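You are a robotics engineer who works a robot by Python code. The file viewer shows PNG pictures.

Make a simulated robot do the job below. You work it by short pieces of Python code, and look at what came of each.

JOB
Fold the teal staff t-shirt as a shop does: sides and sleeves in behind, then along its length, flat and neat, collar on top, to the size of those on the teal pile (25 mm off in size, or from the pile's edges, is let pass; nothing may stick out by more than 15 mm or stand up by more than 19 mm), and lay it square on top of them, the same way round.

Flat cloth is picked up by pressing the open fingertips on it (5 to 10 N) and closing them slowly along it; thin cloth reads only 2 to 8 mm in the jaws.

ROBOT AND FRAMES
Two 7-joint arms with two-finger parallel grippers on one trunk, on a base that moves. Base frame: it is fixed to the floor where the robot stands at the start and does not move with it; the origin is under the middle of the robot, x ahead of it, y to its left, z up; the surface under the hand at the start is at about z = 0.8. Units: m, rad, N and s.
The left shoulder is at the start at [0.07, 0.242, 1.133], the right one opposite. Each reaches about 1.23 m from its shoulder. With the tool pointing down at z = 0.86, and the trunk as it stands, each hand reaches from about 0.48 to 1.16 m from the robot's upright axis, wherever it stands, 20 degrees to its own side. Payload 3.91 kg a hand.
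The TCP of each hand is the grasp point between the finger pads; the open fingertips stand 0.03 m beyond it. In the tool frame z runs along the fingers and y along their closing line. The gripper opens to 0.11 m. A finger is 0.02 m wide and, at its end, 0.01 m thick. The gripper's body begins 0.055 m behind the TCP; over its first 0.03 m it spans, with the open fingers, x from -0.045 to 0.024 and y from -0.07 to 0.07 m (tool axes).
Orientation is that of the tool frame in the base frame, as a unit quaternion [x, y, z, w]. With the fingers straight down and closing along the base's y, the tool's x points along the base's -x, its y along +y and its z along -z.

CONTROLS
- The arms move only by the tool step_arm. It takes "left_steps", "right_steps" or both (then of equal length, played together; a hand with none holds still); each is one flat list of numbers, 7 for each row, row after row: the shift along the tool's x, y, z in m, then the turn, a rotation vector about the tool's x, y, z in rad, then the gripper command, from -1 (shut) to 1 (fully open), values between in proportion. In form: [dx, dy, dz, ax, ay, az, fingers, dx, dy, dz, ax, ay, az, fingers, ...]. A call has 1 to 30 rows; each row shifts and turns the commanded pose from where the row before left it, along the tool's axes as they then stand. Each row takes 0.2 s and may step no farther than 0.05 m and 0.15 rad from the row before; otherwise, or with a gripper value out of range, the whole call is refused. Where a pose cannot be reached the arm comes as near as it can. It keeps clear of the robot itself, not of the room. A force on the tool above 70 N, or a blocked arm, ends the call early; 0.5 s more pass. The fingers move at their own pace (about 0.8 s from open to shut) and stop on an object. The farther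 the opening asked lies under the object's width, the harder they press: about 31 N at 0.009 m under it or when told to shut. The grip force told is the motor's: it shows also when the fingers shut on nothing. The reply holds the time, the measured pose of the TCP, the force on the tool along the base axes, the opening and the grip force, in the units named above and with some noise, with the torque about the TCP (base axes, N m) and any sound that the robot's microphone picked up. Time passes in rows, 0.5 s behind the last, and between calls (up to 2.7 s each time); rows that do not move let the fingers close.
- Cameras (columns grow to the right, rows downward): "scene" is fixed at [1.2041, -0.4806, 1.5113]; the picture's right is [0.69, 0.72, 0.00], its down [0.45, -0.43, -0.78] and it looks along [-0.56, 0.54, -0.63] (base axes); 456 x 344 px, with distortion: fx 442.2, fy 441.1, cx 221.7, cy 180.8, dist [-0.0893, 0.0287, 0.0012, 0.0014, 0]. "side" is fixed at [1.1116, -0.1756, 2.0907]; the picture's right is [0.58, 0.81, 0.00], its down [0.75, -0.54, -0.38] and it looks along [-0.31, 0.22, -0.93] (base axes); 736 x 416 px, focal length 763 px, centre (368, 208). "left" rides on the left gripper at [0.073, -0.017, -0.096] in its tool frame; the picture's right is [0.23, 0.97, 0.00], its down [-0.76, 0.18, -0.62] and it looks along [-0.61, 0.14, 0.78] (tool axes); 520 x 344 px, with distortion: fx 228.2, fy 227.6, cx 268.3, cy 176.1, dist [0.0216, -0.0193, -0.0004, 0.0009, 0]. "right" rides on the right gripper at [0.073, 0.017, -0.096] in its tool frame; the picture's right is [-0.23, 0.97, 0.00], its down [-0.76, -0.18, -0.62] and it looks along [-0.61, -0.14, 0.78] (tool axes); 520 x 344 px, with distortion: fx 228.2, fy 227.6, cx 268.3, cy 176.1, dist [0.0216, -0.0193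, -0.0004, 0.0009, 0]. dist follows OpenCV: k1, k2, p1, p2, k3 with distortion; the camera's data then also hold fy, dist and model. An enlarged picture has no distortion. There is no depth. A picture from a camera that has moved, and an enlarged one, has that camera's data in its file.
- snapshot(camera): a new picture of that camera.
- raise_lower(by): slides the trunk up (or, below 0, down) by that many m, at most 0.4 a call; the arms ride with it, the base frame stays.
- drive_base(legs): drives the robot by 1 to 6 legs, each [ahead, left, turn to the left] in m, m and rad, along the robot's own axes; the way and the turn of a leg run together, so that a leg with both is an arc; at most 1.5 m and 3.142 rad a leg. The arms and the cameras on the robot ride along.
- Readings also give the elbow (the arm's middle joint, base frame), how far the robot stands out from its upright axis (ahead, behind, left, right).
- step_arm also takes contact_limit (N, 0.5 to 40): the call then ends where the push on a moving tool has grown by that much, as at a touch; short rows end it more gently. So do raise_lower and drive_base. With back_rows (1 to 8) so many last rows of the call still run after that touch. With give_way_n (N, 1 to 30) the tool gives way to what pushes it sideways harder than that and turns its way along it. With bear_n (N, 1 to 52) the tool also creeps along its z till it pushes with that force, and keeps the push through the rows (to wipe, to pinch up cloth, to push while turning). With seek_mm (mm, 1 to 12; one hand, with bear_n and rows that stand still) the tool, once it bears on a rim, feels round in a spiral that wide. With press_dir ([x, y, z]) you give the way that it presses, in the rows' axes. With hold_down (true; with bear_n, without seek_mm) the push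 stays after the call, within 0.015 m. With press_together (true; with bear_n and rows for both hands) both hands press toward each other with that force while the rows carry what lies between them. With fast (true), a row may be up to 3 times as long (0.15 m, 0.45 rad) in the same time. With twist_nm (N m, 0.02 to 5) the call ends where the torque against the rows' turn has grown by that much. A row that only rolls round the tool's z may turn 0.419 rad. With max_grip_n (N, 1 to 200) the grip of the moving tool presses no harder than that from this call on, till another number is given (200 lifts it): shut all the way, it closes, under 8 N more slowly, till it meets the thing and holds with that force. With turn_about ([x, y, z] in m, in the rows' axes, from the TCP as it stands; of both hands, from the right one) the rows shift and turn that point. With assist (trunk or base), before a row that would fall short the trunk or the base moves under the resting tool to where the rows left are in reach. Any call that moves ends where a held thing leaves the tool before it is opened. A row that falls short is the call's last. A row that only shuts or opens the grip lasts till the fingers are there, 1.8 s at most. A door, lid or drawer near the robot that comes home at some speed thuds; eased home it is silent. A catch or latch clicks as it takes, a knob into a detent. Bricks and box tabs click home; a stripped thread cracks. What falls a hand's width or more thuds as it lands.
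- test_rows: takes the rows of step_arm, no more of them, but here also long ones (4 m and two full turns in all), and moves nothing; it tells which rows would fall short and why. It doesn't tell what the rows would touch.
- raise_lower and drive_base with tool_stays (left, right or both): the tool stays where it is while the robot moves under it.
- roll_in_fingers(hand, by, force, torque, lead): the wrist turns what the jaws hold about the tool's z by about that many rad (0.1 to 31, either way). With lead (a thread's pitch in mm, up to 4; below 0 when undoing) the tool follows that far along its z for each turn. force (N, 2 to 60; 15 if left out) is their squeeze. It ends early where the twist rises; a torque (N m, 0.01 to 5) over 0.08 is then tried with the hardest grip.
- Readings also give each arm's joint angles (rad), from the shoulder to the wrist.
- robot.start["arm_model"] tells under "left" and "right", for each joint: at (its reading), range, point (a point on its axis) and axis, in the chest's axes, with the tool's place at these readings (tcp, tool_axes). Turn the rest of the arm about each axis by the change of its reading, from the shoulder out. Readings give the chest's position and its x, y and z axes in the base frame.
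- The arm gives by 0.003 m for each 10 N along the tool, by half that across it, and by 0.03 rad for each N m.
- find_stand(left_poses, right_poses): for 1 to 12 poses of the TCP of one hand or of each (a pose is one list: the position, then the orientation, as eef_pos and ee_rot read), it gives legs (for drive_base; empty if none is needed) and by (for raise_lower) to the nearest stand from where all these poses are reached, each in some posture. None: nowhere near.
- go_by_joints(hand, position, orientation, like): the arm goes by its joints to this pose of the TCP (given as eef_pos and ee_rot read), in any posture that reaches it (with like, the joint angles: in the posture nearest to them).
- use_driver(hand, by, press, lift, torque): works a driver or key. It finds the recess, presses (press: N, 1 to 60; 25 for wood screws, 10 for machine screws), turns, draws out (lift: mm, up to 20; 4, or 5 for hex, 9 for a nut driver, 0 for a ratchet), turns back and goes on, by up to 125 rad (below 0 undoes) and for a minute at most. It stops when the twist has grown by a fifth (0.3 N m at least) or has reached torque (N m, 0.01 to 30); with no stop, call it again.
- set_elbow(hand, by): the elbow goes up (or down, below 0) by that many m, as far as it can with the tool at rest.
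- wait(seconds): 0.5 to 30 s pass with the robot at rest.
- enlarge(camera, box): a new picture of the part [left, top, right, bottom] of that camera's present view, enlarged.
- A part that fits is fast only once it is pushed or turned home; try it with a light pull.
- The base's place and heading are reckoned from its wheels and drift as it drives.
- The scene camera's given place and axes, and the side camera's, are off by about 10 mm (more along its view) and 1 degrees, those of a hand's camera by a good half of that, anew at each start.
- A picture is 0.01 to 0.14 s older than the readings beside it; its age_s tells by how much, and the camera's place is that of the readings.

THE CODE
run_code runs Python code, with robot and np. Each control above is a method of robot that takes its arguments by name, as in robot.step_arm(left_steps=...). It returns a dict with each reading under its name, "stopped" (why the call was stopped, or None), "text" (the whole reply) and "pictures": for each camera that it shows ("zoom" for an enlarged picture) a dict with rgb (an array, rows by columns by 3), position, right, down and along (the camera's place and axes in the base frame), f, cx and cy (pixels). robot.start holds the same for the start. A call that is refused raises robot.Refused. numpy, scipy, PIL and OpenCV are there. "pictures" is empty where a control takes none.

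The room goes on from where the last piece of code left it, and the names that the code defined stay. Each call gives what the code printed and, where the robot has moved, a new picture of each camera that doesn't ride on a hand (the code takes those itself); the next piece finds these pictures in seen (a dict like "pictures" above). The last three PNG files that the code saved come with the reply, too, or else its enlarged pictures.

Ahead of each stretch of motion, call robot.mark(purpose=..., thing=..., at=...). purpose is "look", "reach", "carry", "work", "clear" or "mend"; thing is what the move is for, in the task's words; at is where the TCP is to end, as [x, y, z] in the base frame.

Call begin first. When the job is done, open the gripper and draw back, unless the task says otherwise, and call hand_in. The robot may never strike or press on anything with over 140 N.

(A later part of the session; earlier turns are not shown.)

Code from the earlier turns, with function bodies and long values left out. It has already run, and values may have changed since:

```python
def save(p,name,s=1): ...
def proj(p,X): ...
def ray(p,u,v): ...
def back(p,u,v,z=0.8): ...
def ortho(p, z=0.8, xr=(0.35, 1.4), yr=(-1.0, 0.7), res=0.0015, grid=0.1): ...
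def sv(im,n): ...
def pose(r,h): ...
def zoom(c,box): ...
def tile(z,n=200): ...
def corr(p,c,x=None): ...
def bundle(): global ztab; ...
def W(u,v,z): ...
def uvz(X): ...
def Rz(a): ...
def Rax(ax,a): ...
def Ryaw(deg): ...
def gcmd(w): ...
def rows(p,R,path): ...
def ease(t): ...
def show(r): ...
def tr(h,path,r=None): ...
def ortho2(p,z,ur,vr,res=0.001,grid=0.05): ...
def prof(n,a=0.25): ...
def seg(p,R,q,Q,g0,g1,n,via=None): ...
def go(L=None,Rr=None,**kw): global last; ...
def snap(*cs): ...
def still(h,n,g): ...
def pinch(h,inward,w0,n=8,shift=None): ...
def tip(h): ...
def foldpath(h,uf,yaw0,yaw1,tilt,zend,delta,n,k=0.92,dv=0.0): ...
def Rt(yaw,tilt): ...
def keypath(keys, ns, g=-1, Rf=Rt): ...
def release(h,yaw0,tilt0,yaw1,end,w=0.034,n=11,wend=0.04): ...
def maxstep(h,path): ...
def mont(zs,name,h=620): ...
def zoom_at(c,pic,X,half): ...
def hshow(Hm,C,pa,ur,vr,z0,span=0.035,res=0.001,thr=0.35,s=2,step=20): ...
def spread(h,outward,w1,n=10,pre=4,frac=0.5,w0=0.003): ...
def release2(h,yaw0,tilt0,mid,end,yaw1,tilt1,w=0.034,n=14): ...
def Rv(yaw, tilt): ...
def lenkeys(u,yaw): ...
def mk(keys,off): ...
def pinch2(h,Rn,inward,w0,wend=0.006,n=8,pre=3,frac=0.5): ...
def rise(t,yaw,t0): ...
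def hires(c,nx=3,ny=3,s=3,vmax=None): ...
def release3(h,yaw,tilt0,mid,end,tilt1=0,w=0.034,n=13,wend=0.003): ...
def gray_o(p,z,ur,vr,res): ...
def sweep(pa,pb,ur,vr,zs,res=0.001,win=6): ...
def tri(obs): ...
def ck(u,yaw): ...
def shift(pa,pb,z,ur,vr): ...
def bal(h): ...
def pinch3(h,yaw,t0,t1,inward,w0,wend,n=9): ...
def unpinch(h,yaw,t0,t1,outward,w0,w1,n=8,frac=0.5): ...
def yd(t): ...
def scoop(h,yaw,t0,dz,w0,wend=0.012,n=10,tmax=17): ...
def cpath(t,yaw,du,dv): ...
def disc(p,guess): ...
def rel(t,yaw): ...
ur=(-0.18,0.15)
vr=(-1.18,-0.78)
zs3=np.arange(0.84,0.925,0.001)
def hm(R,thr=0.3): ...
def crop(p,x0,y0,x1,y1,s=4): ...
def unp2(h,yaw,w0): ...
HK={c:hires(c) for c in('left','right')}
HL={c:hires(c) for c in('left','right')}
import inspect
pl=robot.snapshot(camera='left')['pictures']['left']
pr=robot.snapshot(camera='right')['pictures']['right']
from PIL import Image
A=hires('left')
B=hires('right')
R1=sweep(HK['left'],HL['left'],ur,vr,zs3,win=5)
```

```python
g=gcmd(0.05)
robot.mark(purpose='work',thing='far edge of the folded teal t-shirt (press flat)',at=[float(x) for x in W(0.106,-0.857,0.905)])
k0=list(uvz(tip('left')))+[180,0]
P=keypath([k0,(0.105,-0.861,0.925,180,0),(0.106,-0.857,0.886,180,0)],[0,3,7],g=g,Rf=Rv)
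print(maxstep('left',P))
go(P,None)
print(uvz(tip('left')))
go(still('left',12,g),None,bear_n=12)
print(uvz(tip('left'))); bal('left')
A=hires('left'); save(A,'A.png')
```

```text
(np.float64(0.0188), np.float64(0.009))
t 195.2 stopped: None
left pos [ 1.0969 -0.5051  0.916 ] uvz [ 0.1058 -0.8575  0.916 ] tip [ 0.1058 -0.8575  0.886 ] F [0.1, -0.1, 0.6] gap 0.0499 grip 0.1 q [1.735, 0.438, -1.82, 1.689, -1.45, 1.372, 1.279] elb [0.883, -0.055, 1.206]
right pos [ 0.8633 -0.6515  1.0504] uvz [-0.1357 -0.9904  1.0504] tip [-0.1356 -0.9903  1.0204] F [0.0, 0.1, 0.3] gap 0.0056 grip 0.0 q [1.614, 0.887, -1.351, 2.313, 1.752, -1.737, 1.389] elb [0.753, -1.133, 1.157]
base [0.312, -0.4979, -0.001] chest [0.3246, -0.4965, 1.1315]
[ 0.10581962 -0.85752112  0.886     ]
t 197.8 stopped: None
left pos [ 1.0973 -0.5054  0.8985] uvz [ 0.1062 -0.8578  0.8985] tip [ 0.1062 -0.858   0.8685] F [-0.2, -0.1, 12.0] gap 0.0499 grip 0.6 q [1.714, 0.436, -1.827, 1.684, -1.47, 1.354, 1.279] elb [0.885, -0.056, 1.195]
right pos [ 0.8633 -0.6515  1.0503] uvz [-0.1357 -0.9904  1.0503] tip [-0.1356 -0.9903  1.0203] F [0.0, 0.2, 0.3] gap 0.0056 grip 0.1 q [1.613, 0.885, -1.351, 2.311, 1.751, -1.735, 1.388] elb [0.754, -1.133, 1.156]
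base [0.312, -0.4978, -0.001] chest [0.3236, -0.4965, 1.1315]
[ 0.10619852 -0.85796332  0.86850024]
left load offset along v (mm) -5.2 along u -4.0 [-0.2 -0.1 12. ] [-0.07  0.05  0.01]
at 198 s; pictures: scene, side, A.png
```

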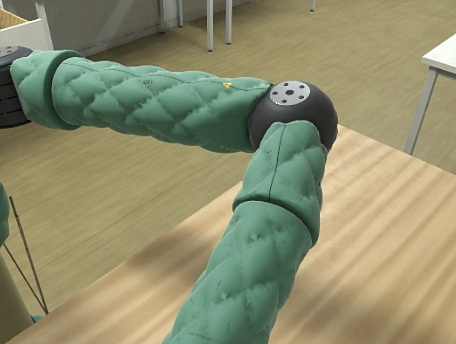

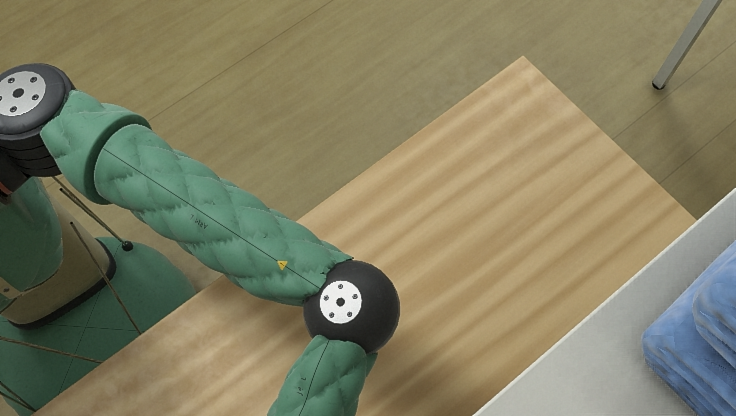

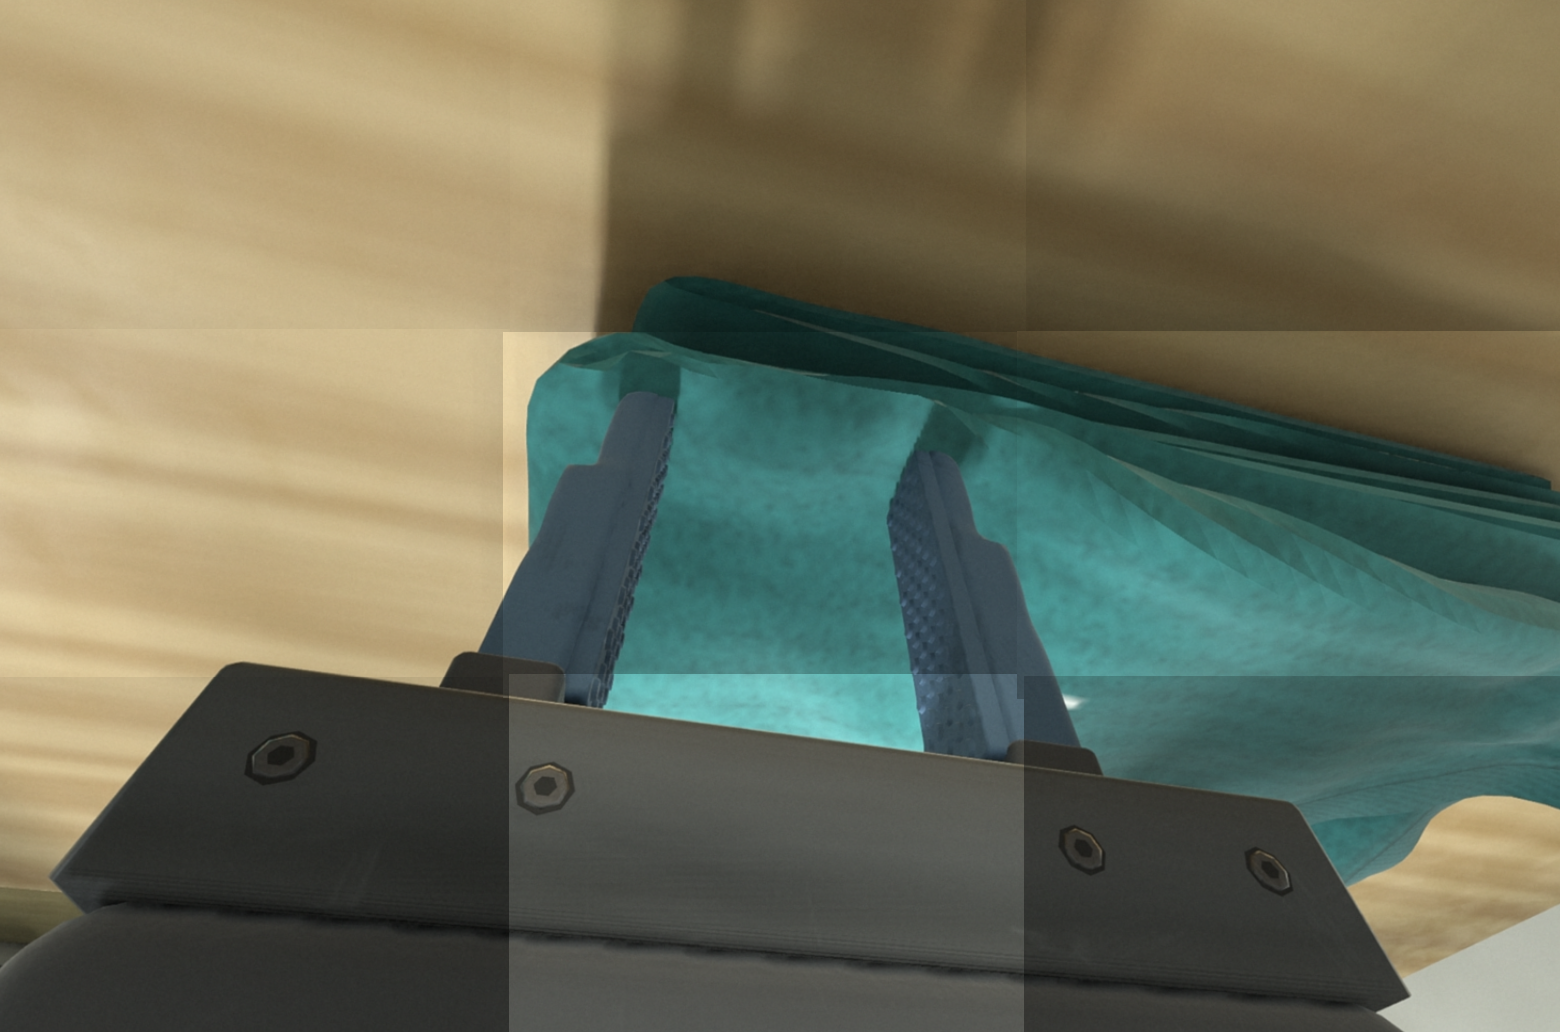

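```python
robot.mark(purpose='work',thing='far edge of the folded teal t-shirt (press flat)',at=[float(x) for x in W(0.101,-0.957,0.905)])
k0=list(uvz(tip('left')))+[180,0]
P=keypath([k0,(0.106,-0.859,0.90,180,0),(0.104,-0.905,0.93,180,0),(0.101,-0.955,0.912,180,0),(0.101,-0.957,0.888,180,0)],[0,3,6,9,12],g=g,Rf=Rv)
print(maxstep('left',P))
go(P,None)
go(still('left',11,g),None,bear_n=12)
print(uvz(tip('left'))); bal('left')
A=hires('left'); save(A,'A.png')
```

```text
(np.float64(0.0221), np.float64(0.004))
t 200.8 stopped: None
left pos [ 1.0977 -0.6044  0.9132] uvz [ 0.101  -0.9567  0.9132] tip [ 0.101  -0.9567  0.8832] F [-0.2, 0.2, 0.5] gap 0.0498 grip 0.0 q [1.716, 0.271, -1.799, 1.58, -1.438, 1.377, 1.337] elb [0.91, -0.142, 1.201]
right pos [ 0.8633 -0.6517  1.0505] uvz [-0.1358 -0.9906  1.0505] tip [-0.1356 -0.9905  1.0205] F [-0.2, -0.1, 0.1] gap 0.0056 grip 0.0 q [1.616, 0.883, -1.351, 2.313, 1.752, -1.737, 1.391] elb [0.754, -1.132, 1.157]
base [0.312, -0.4979, -0.001] chest [0.3248, -0.4975, 1.1314]
t 203.1 stopped: None
left pos [ 1.0981 -0.6041  0.9007] uvz [ 0.1014 -0.9564  0.9007] tip [ 0.1014 -0.9564  0.8707] F [0.4, -0.4, 11.9] gap 0.0496 grip 0.1 q [1.702, 0.267, -1.806, 1.573, -1.45, 1.367, 1.337] elb [0.911, -0.143, 1.193]
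right pos [ 0.8633 -0.6515  1.0504] uvz [-0.1357 -0.9904  1.0504] tip [-0.1356 -0.9903  1.0204] F [-0.2, -0.1, 0.1] gap 0.0056 grip 0.2 q [1.614, 0.883, -1.351, 2.311, 1.751, -1.737, 1.389] elb [0.754, -1.132, 1.156]
base [0.312, -0.4978, -0.001] chest [0.3237, -0.4973, 1.1315]
[ 0.10137934 -0.95636875  0.87070006]
left load offset along v (mm) 2.9 along u -4.2 [ 0.4 -0.4 11.9] [0.02 0.04 0.03]
at 204 s; pictures: scene, side, A.png
```

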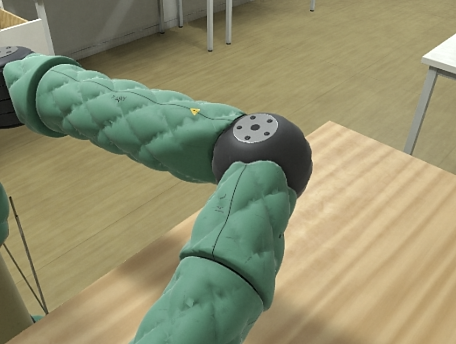

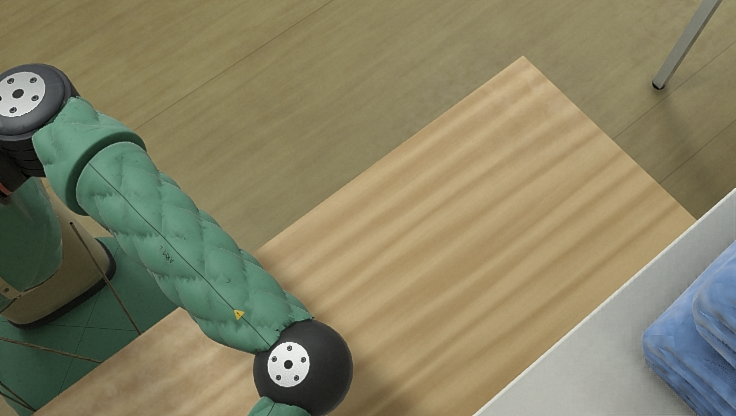

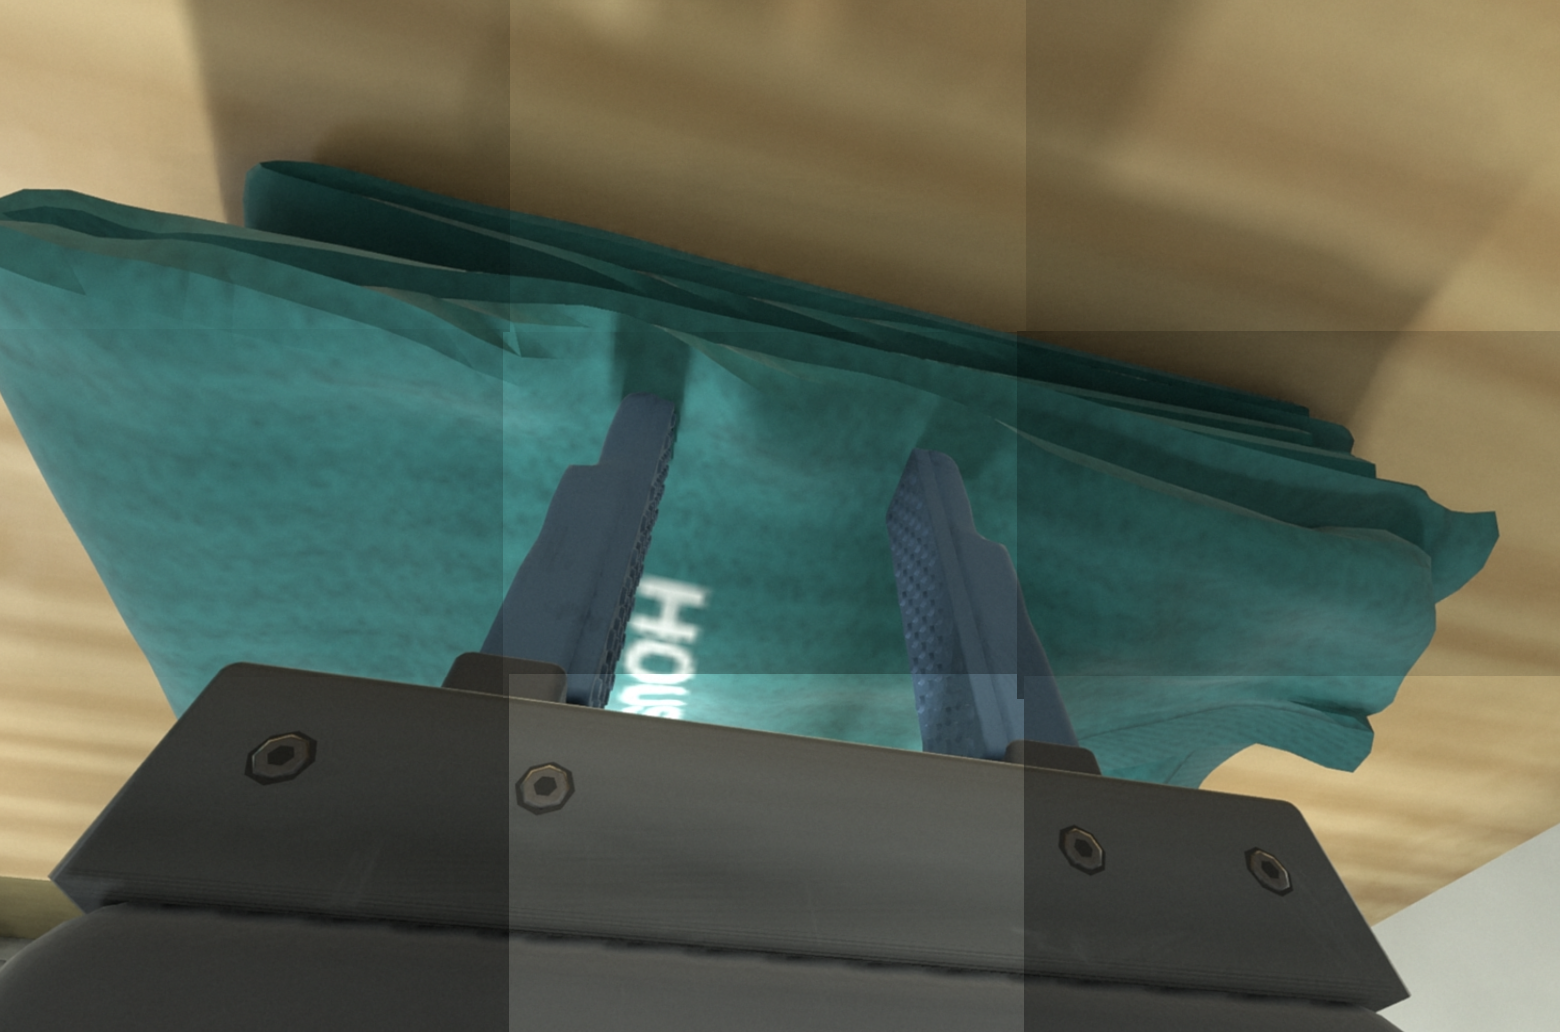

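```python
robot.mark(purpose='clear',thing='folded teal t-shirt on the pile',at=[float(x) for x in W(0.085,-0.87,1.02)])
k0=list(uvz(tip('left')))+[180,0]
P=keypath([k0,(0.101,-0.957,0.90,180,0),(0.09,-0.957,0.985,180,0)],[0,3,8],g=g,Rf=Rv)
go(P,None)
HM={'left':hires('left')}
k0=list(uvz(tip('left')))+[180,0]
P=keypath([k0,(0.085,-0.87,0.99,180,0)],[0,5],g=g,Rf=Rv)
go(P,None)
HN={'left':hires('left'),'right':hires('right')}
R2=sweep(HM['left'],HN['left'],ur,vr,zs3,win=5)
sv(hshow(*R2,HN['left'],ur,vr,0.86,span=0.05,thr=0.3),'h1.png')
save(HM['left'],'A.png'); save(HN['left'],'B.png')
```

```text
t 205.6 stopped: None
left pos [ 1.0868 -0.6052  1.0105] uvz [ 0.09   -0.9569  1.0105] tip [ 0.09   -0.9569  0.9805] F [0.1, 0.0, 0.0] gap 0.0499 grip 0.0 q [1.801, 0.284, -1.726, 1.599, -1.36, 1.471, 1.344] elb [0.9, -0.135, 1.248]
right pos [ 0.8636 -0.6516  1.0504] uvz [-0.1354 -0.9905  1.0504] tip [-0.1353 -0.9904  1.0204] F [-0.3, 0.1, 0.0] gap 0.0056 grip 0.1 q [1.614, 0.883, -1.351, 2.311, 1.752, -1.737, 1.391] elb [0.754, -1.132, 1.157]
base [0.312, -0.4978, -0.001] chest [0.3247, -0.4974, 1.1314]
t 206.9 stopped: None
left pos [ 1.0767 -0.5194  1.0199] uvz [ 0.0848 -0.8706  1.0199] tip [ 0.0848 -0.8707  0.9899] F [-0.2, 0.0, 0.0] gap 0.0499 grip 0.1 q [1.826, 0.436, -1.737, 1.717, -1.36, 1.478, 1.309] elb [0.874, -0.056, 1.254]
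right pos [ 0.8635 -0.6516  1.0504] uvz [-0.1355 -0.9905  1.0504] tip [-0.1354 -0.9904  1.0204] F [0.1, 0.1, 0.0] gap 0.0056 grip 0.2 q [1.614, 0.887, -1.351, 2.313, 1.751, -1.735, 1.389] elb [0.753, -1.133, 1.156]
base [0.312, -0.4979, -0.001] chest [0.3245, -0.4963, 1.1315]
at 207 s; pictures: scene, side, h1.png, A.png, B.png
```

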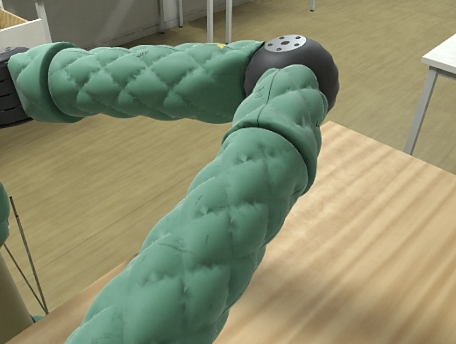

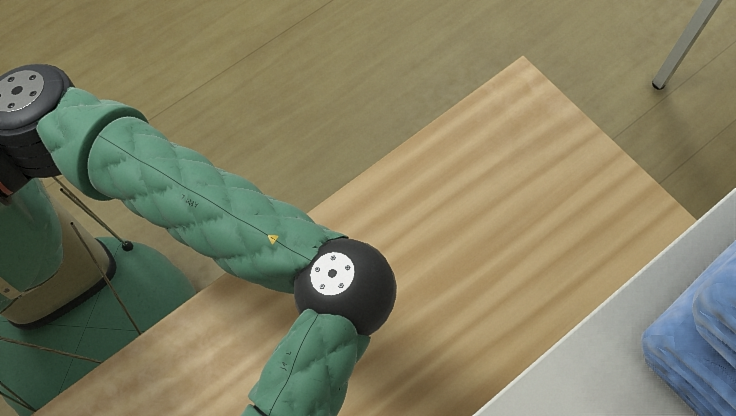

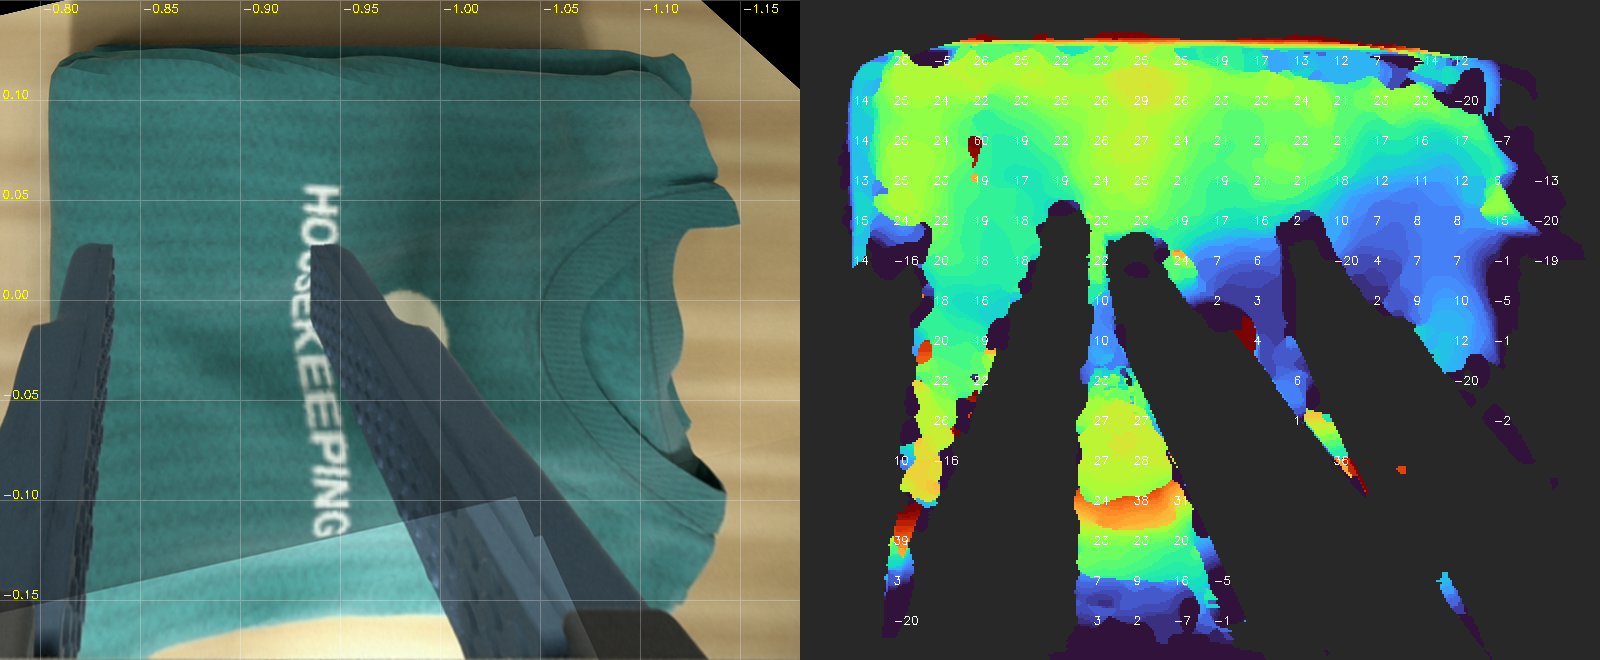

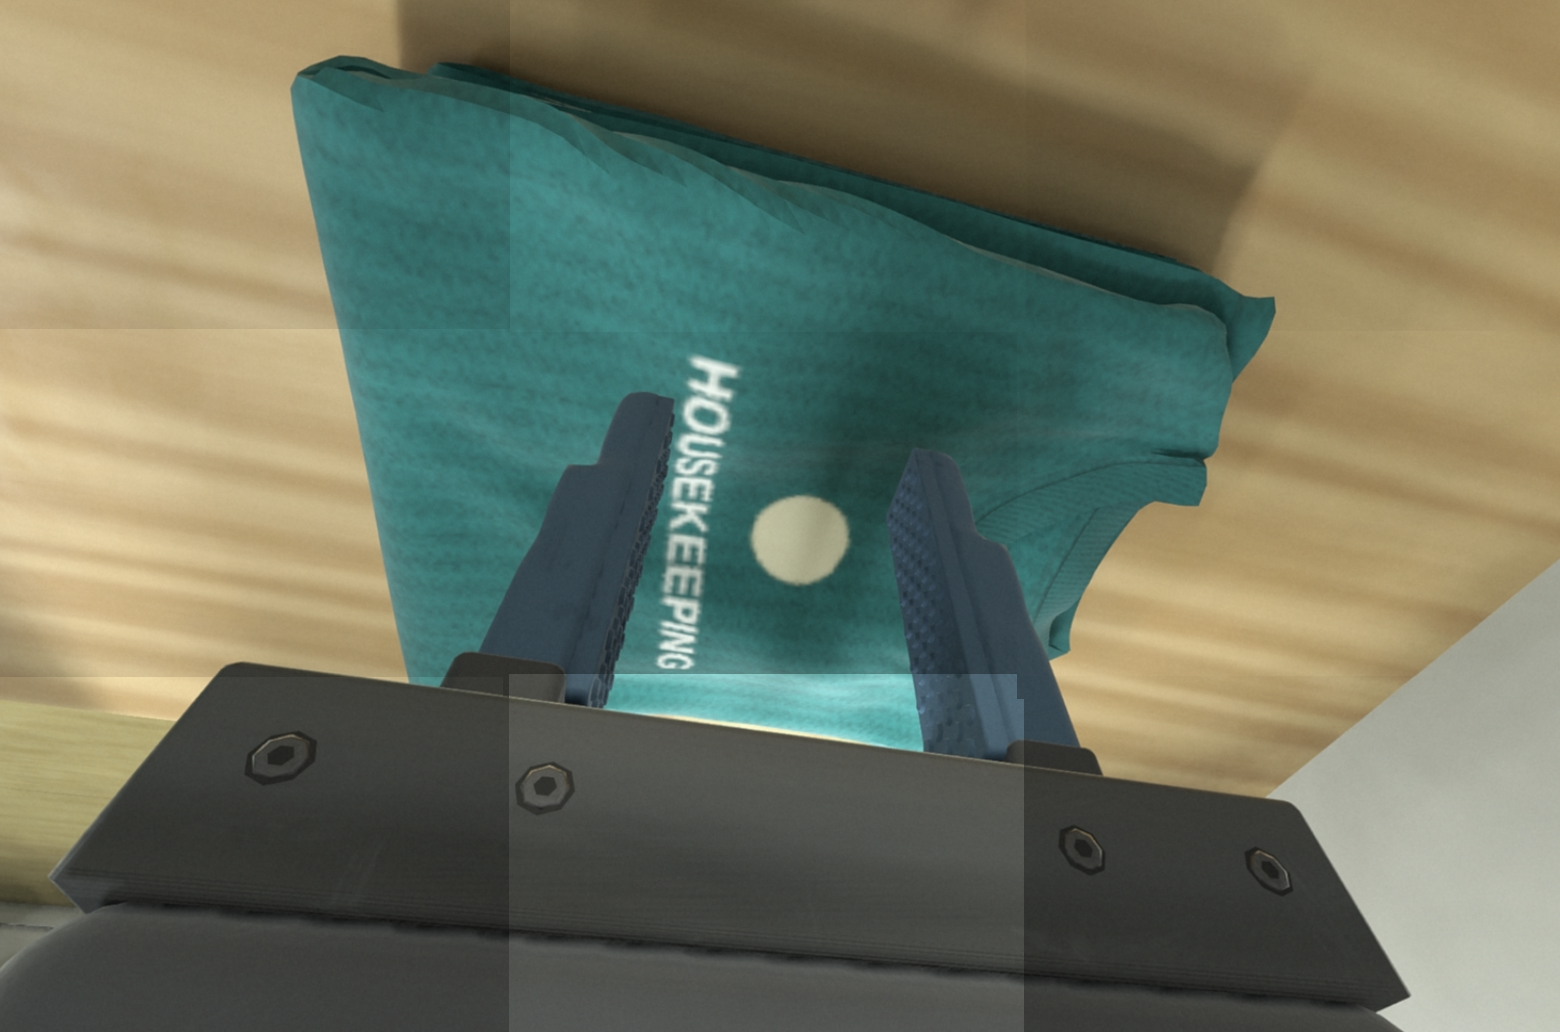

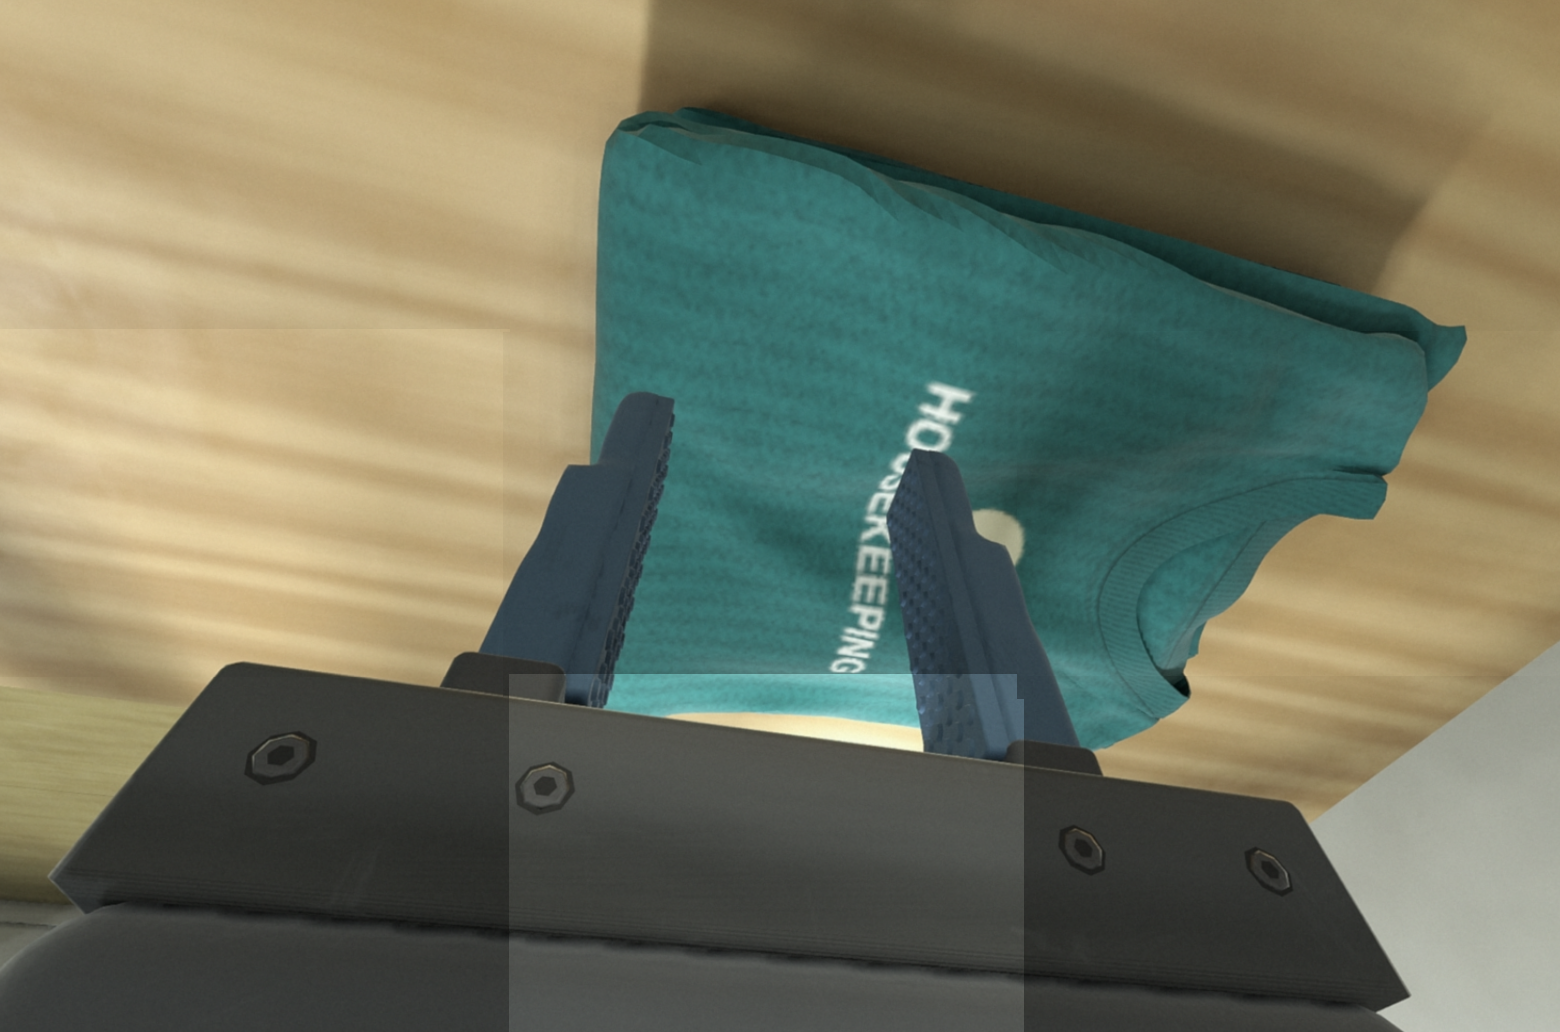

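```python
robot.mark(purpose='reach',thing='near fold corner of the folded teal t-shirt',at=[float(x) for x in W(-0.133,-0.885,1.015)])
k0=list(uvz(tip('right')))+[0,0]
P=keypath([k0,(-0.133,-0.885,0.985,0,0)],[0,6],g=gcmd(0.02),Rf=Rv)
print(maxstep('right',P))
go(None,P)
HO={'right':hires('right')}
R3=sweep(HN['right'],HO['right'],ur,vr,zs3,win=5)
sv(hshow(*R3,HO['right'],ur,vr,0.86,span=0.05,thr=0.3),'h1.png')
save(HO['right'],'A.png')
```

```text
(np.float64(0.0268), np.float64(0.005))
t 208.5 stopped: None
left pos [ 1.0765 -0.519   1.0199] uvz [ 0.0847 -0.8702  1.0199] tip [ 0.0846 -0.8702  0.9899] F [0.0, 0.0, 0.1] gap 0.0499 grip 0.0 q [1.824, 0.436, -1.738, 1.719, -1.36, 1.477, 1.311] elb [0.874, -0.057, 1.255]
right pos [ 0.8597 -0.5456  1.0149] uvz [-0.1333 -0.8844  1.0149] tip [-0.1332 -0.8844  0.9849] F [0.1, 0.1, 0.0] gap 0.0195 grip 0.1 q [1.581, 0.663, -1.408, 2.271, 1.674, -1.695, 1.56] elb [0.832, -1.041, 1.145]
base [0.312, -0.4979, -0.001] chest [0.325, -0.4954, 1.1337]
at 208 s; pictures: scene, side, h1.png, A.png
```

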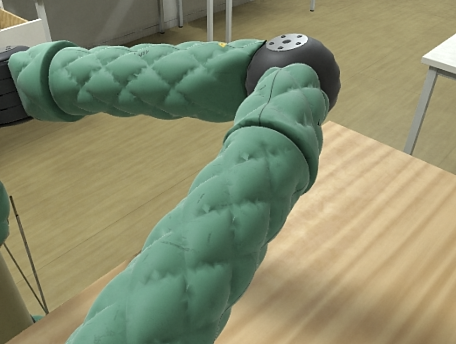

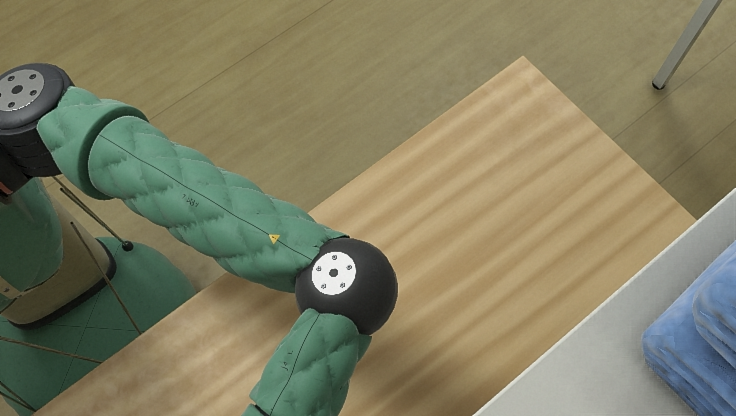

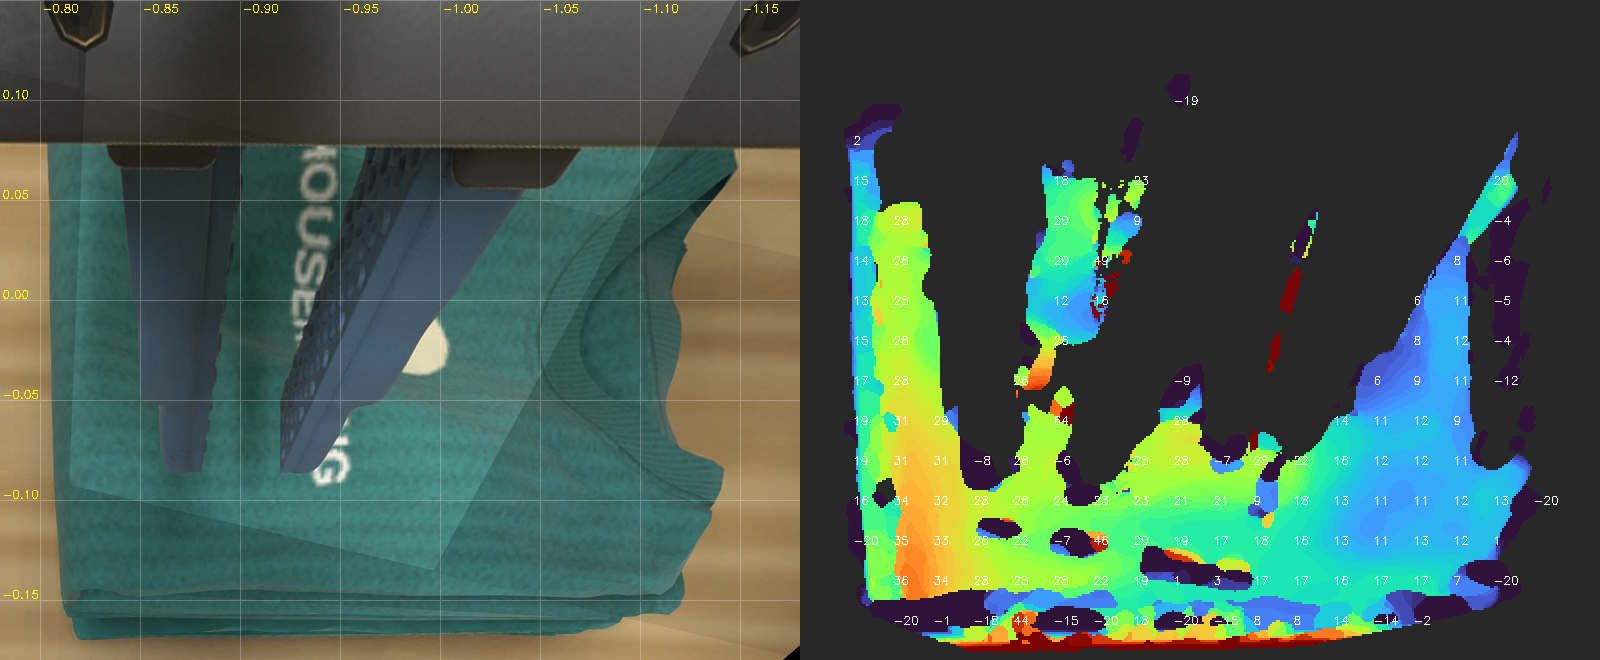

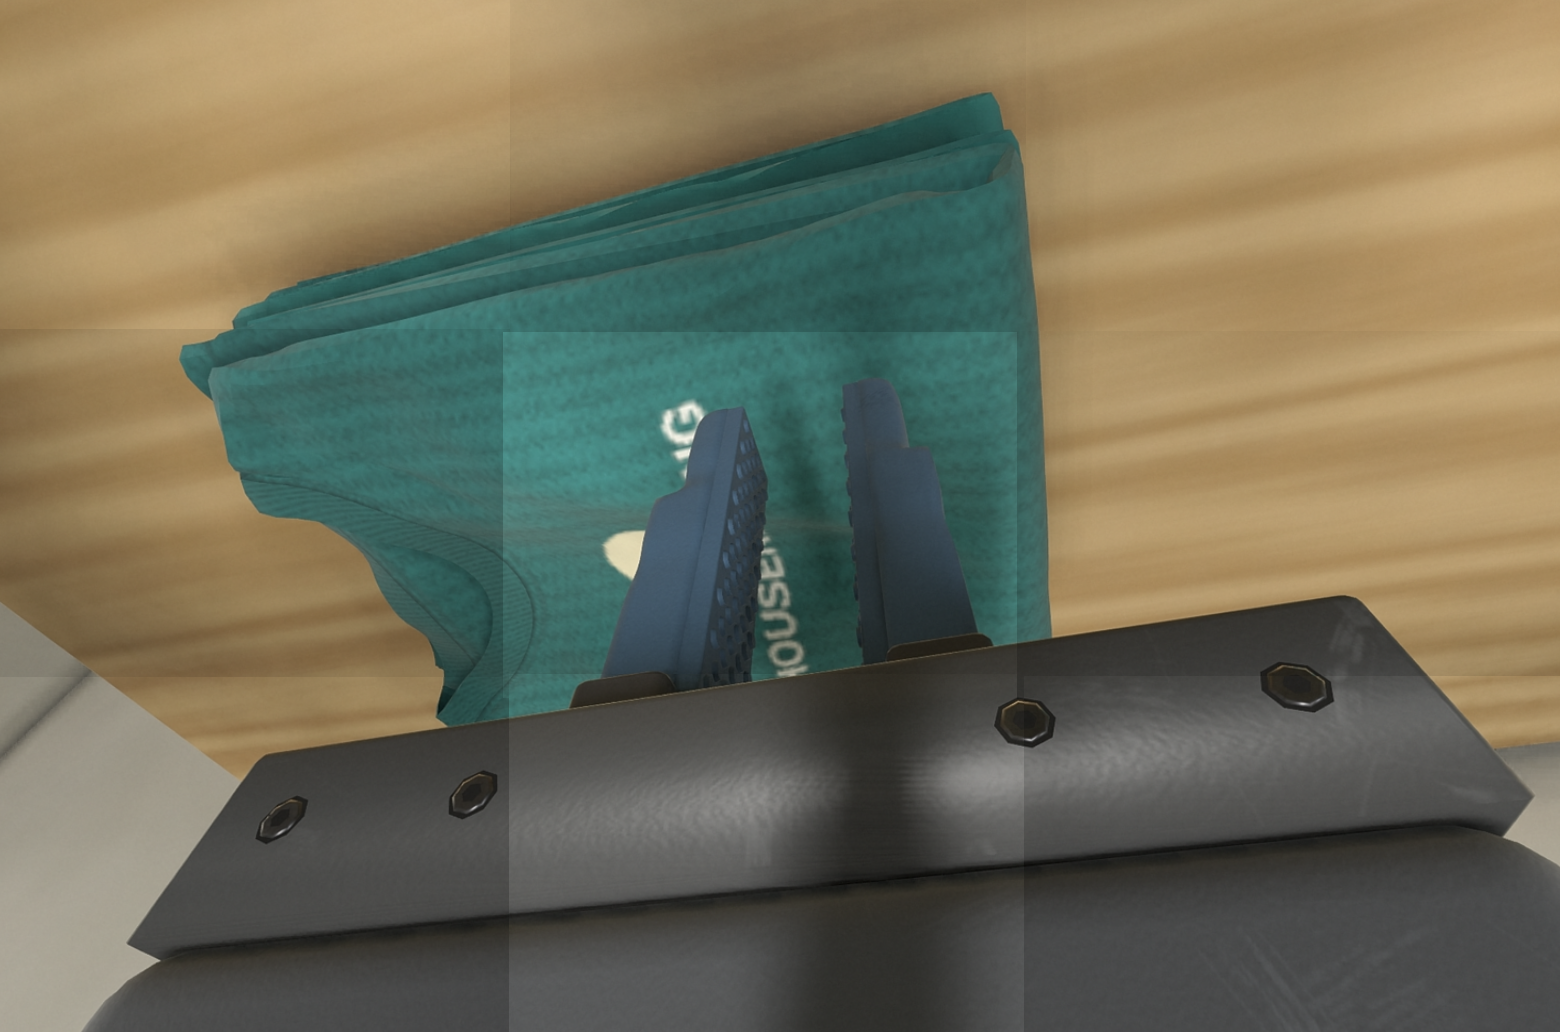

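```python
g=gcmd(0.04)
robot.mark(purpose='work',thing='near fold corner of the folded teal t-shirt (press flat)',at=[float(x) for x in W(-0.136,-0.855,0.90)])
k0=list(uvz(tip('right')))+[0,0]
P=keypath([k0,(-0.136,-0.858,0.925,0,0),(-0.136,-0.855,0.886,0,0)],[0,4,8],g=g,Rf=Rv)
print(maxstep('right',P))
go(None,P)
go(None,still('right',12,g),bear_n=12)
print(uvz(tip('right'))); bal('right')
A=hires('right'); save(A,'A.png'); B=hires('left'); save(B,'B.png')
```

```text
(np.float64(0.0218), np.float64(0.004))
t 211.1 stopped: None
left pos [ 1.0767 -0.5188  1.02  ] uvz [ 0.0849 -0.87    1.02  ] tip [ 0.0848 -0.87    0.99  ] F [-0.1, 0.0, 0.3] gap 0.0499 grip 0.1 q [1.827, 0.436, -1.737, 1.717, -1.358, 1.48, 1.311] elb [0.874, -0.057, 1.254]
right pos [ 0.8555 -0.5169  0.9148] uvz [-0.1359 -0.8555  0.9148] tip [-0.136  -0.8557  0.8848] F [-0.1, 0.0, 0.2] gap 0.0405 grip 0.0 q [1.475, 0.609, -1.518, 2.26, 1.504, -1.623, 1.585] elb [0.847, -1.016, 1.089]
base [0.312, -0.4978, -0.001] chest [0.3251, -0.4954, 1.1311]
t 213.7 stopped: None
left pos [ 1.0765 -0.5189  1.0201] uvz [ 0.0847 -0.8701  1.0201] tip [ 0.0847 -0.8701  0.9901] F [-0.1, 0.1, 0.3] gap 0.0499 grip 0.0 q [1.826, 0.435, -1.737, 1.716, -1.358, 1.48, 1.309] elb [0.874, -0.057, 1.254]
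right pos [ 0.8552 -0.5171  0.8981] uvz [-0.1362 -0.8557  0.8981] tip [-0.1364 -0.8557  0.8681] F [-1.8, -0.8, 11.3] gap 0.0396 grip 0.2 q [1.452, 0.611, -1.532, 2.257, 1.473, -1.611, 1.578] elb [0.845, -1.017, 1.078]
base [0.312, -0.4978, -0.001] chest [0.3241, -0.4955, 1.1312]
[-0.13635151 -0.85572769  0.86810054]
right load offset along v (mm) 8.2 along u 1.9 [-1.8 -0.8 11.3] [0.07 0.04 0.03]
at 214 s; pictures: scene, side, A.png, B.png
```

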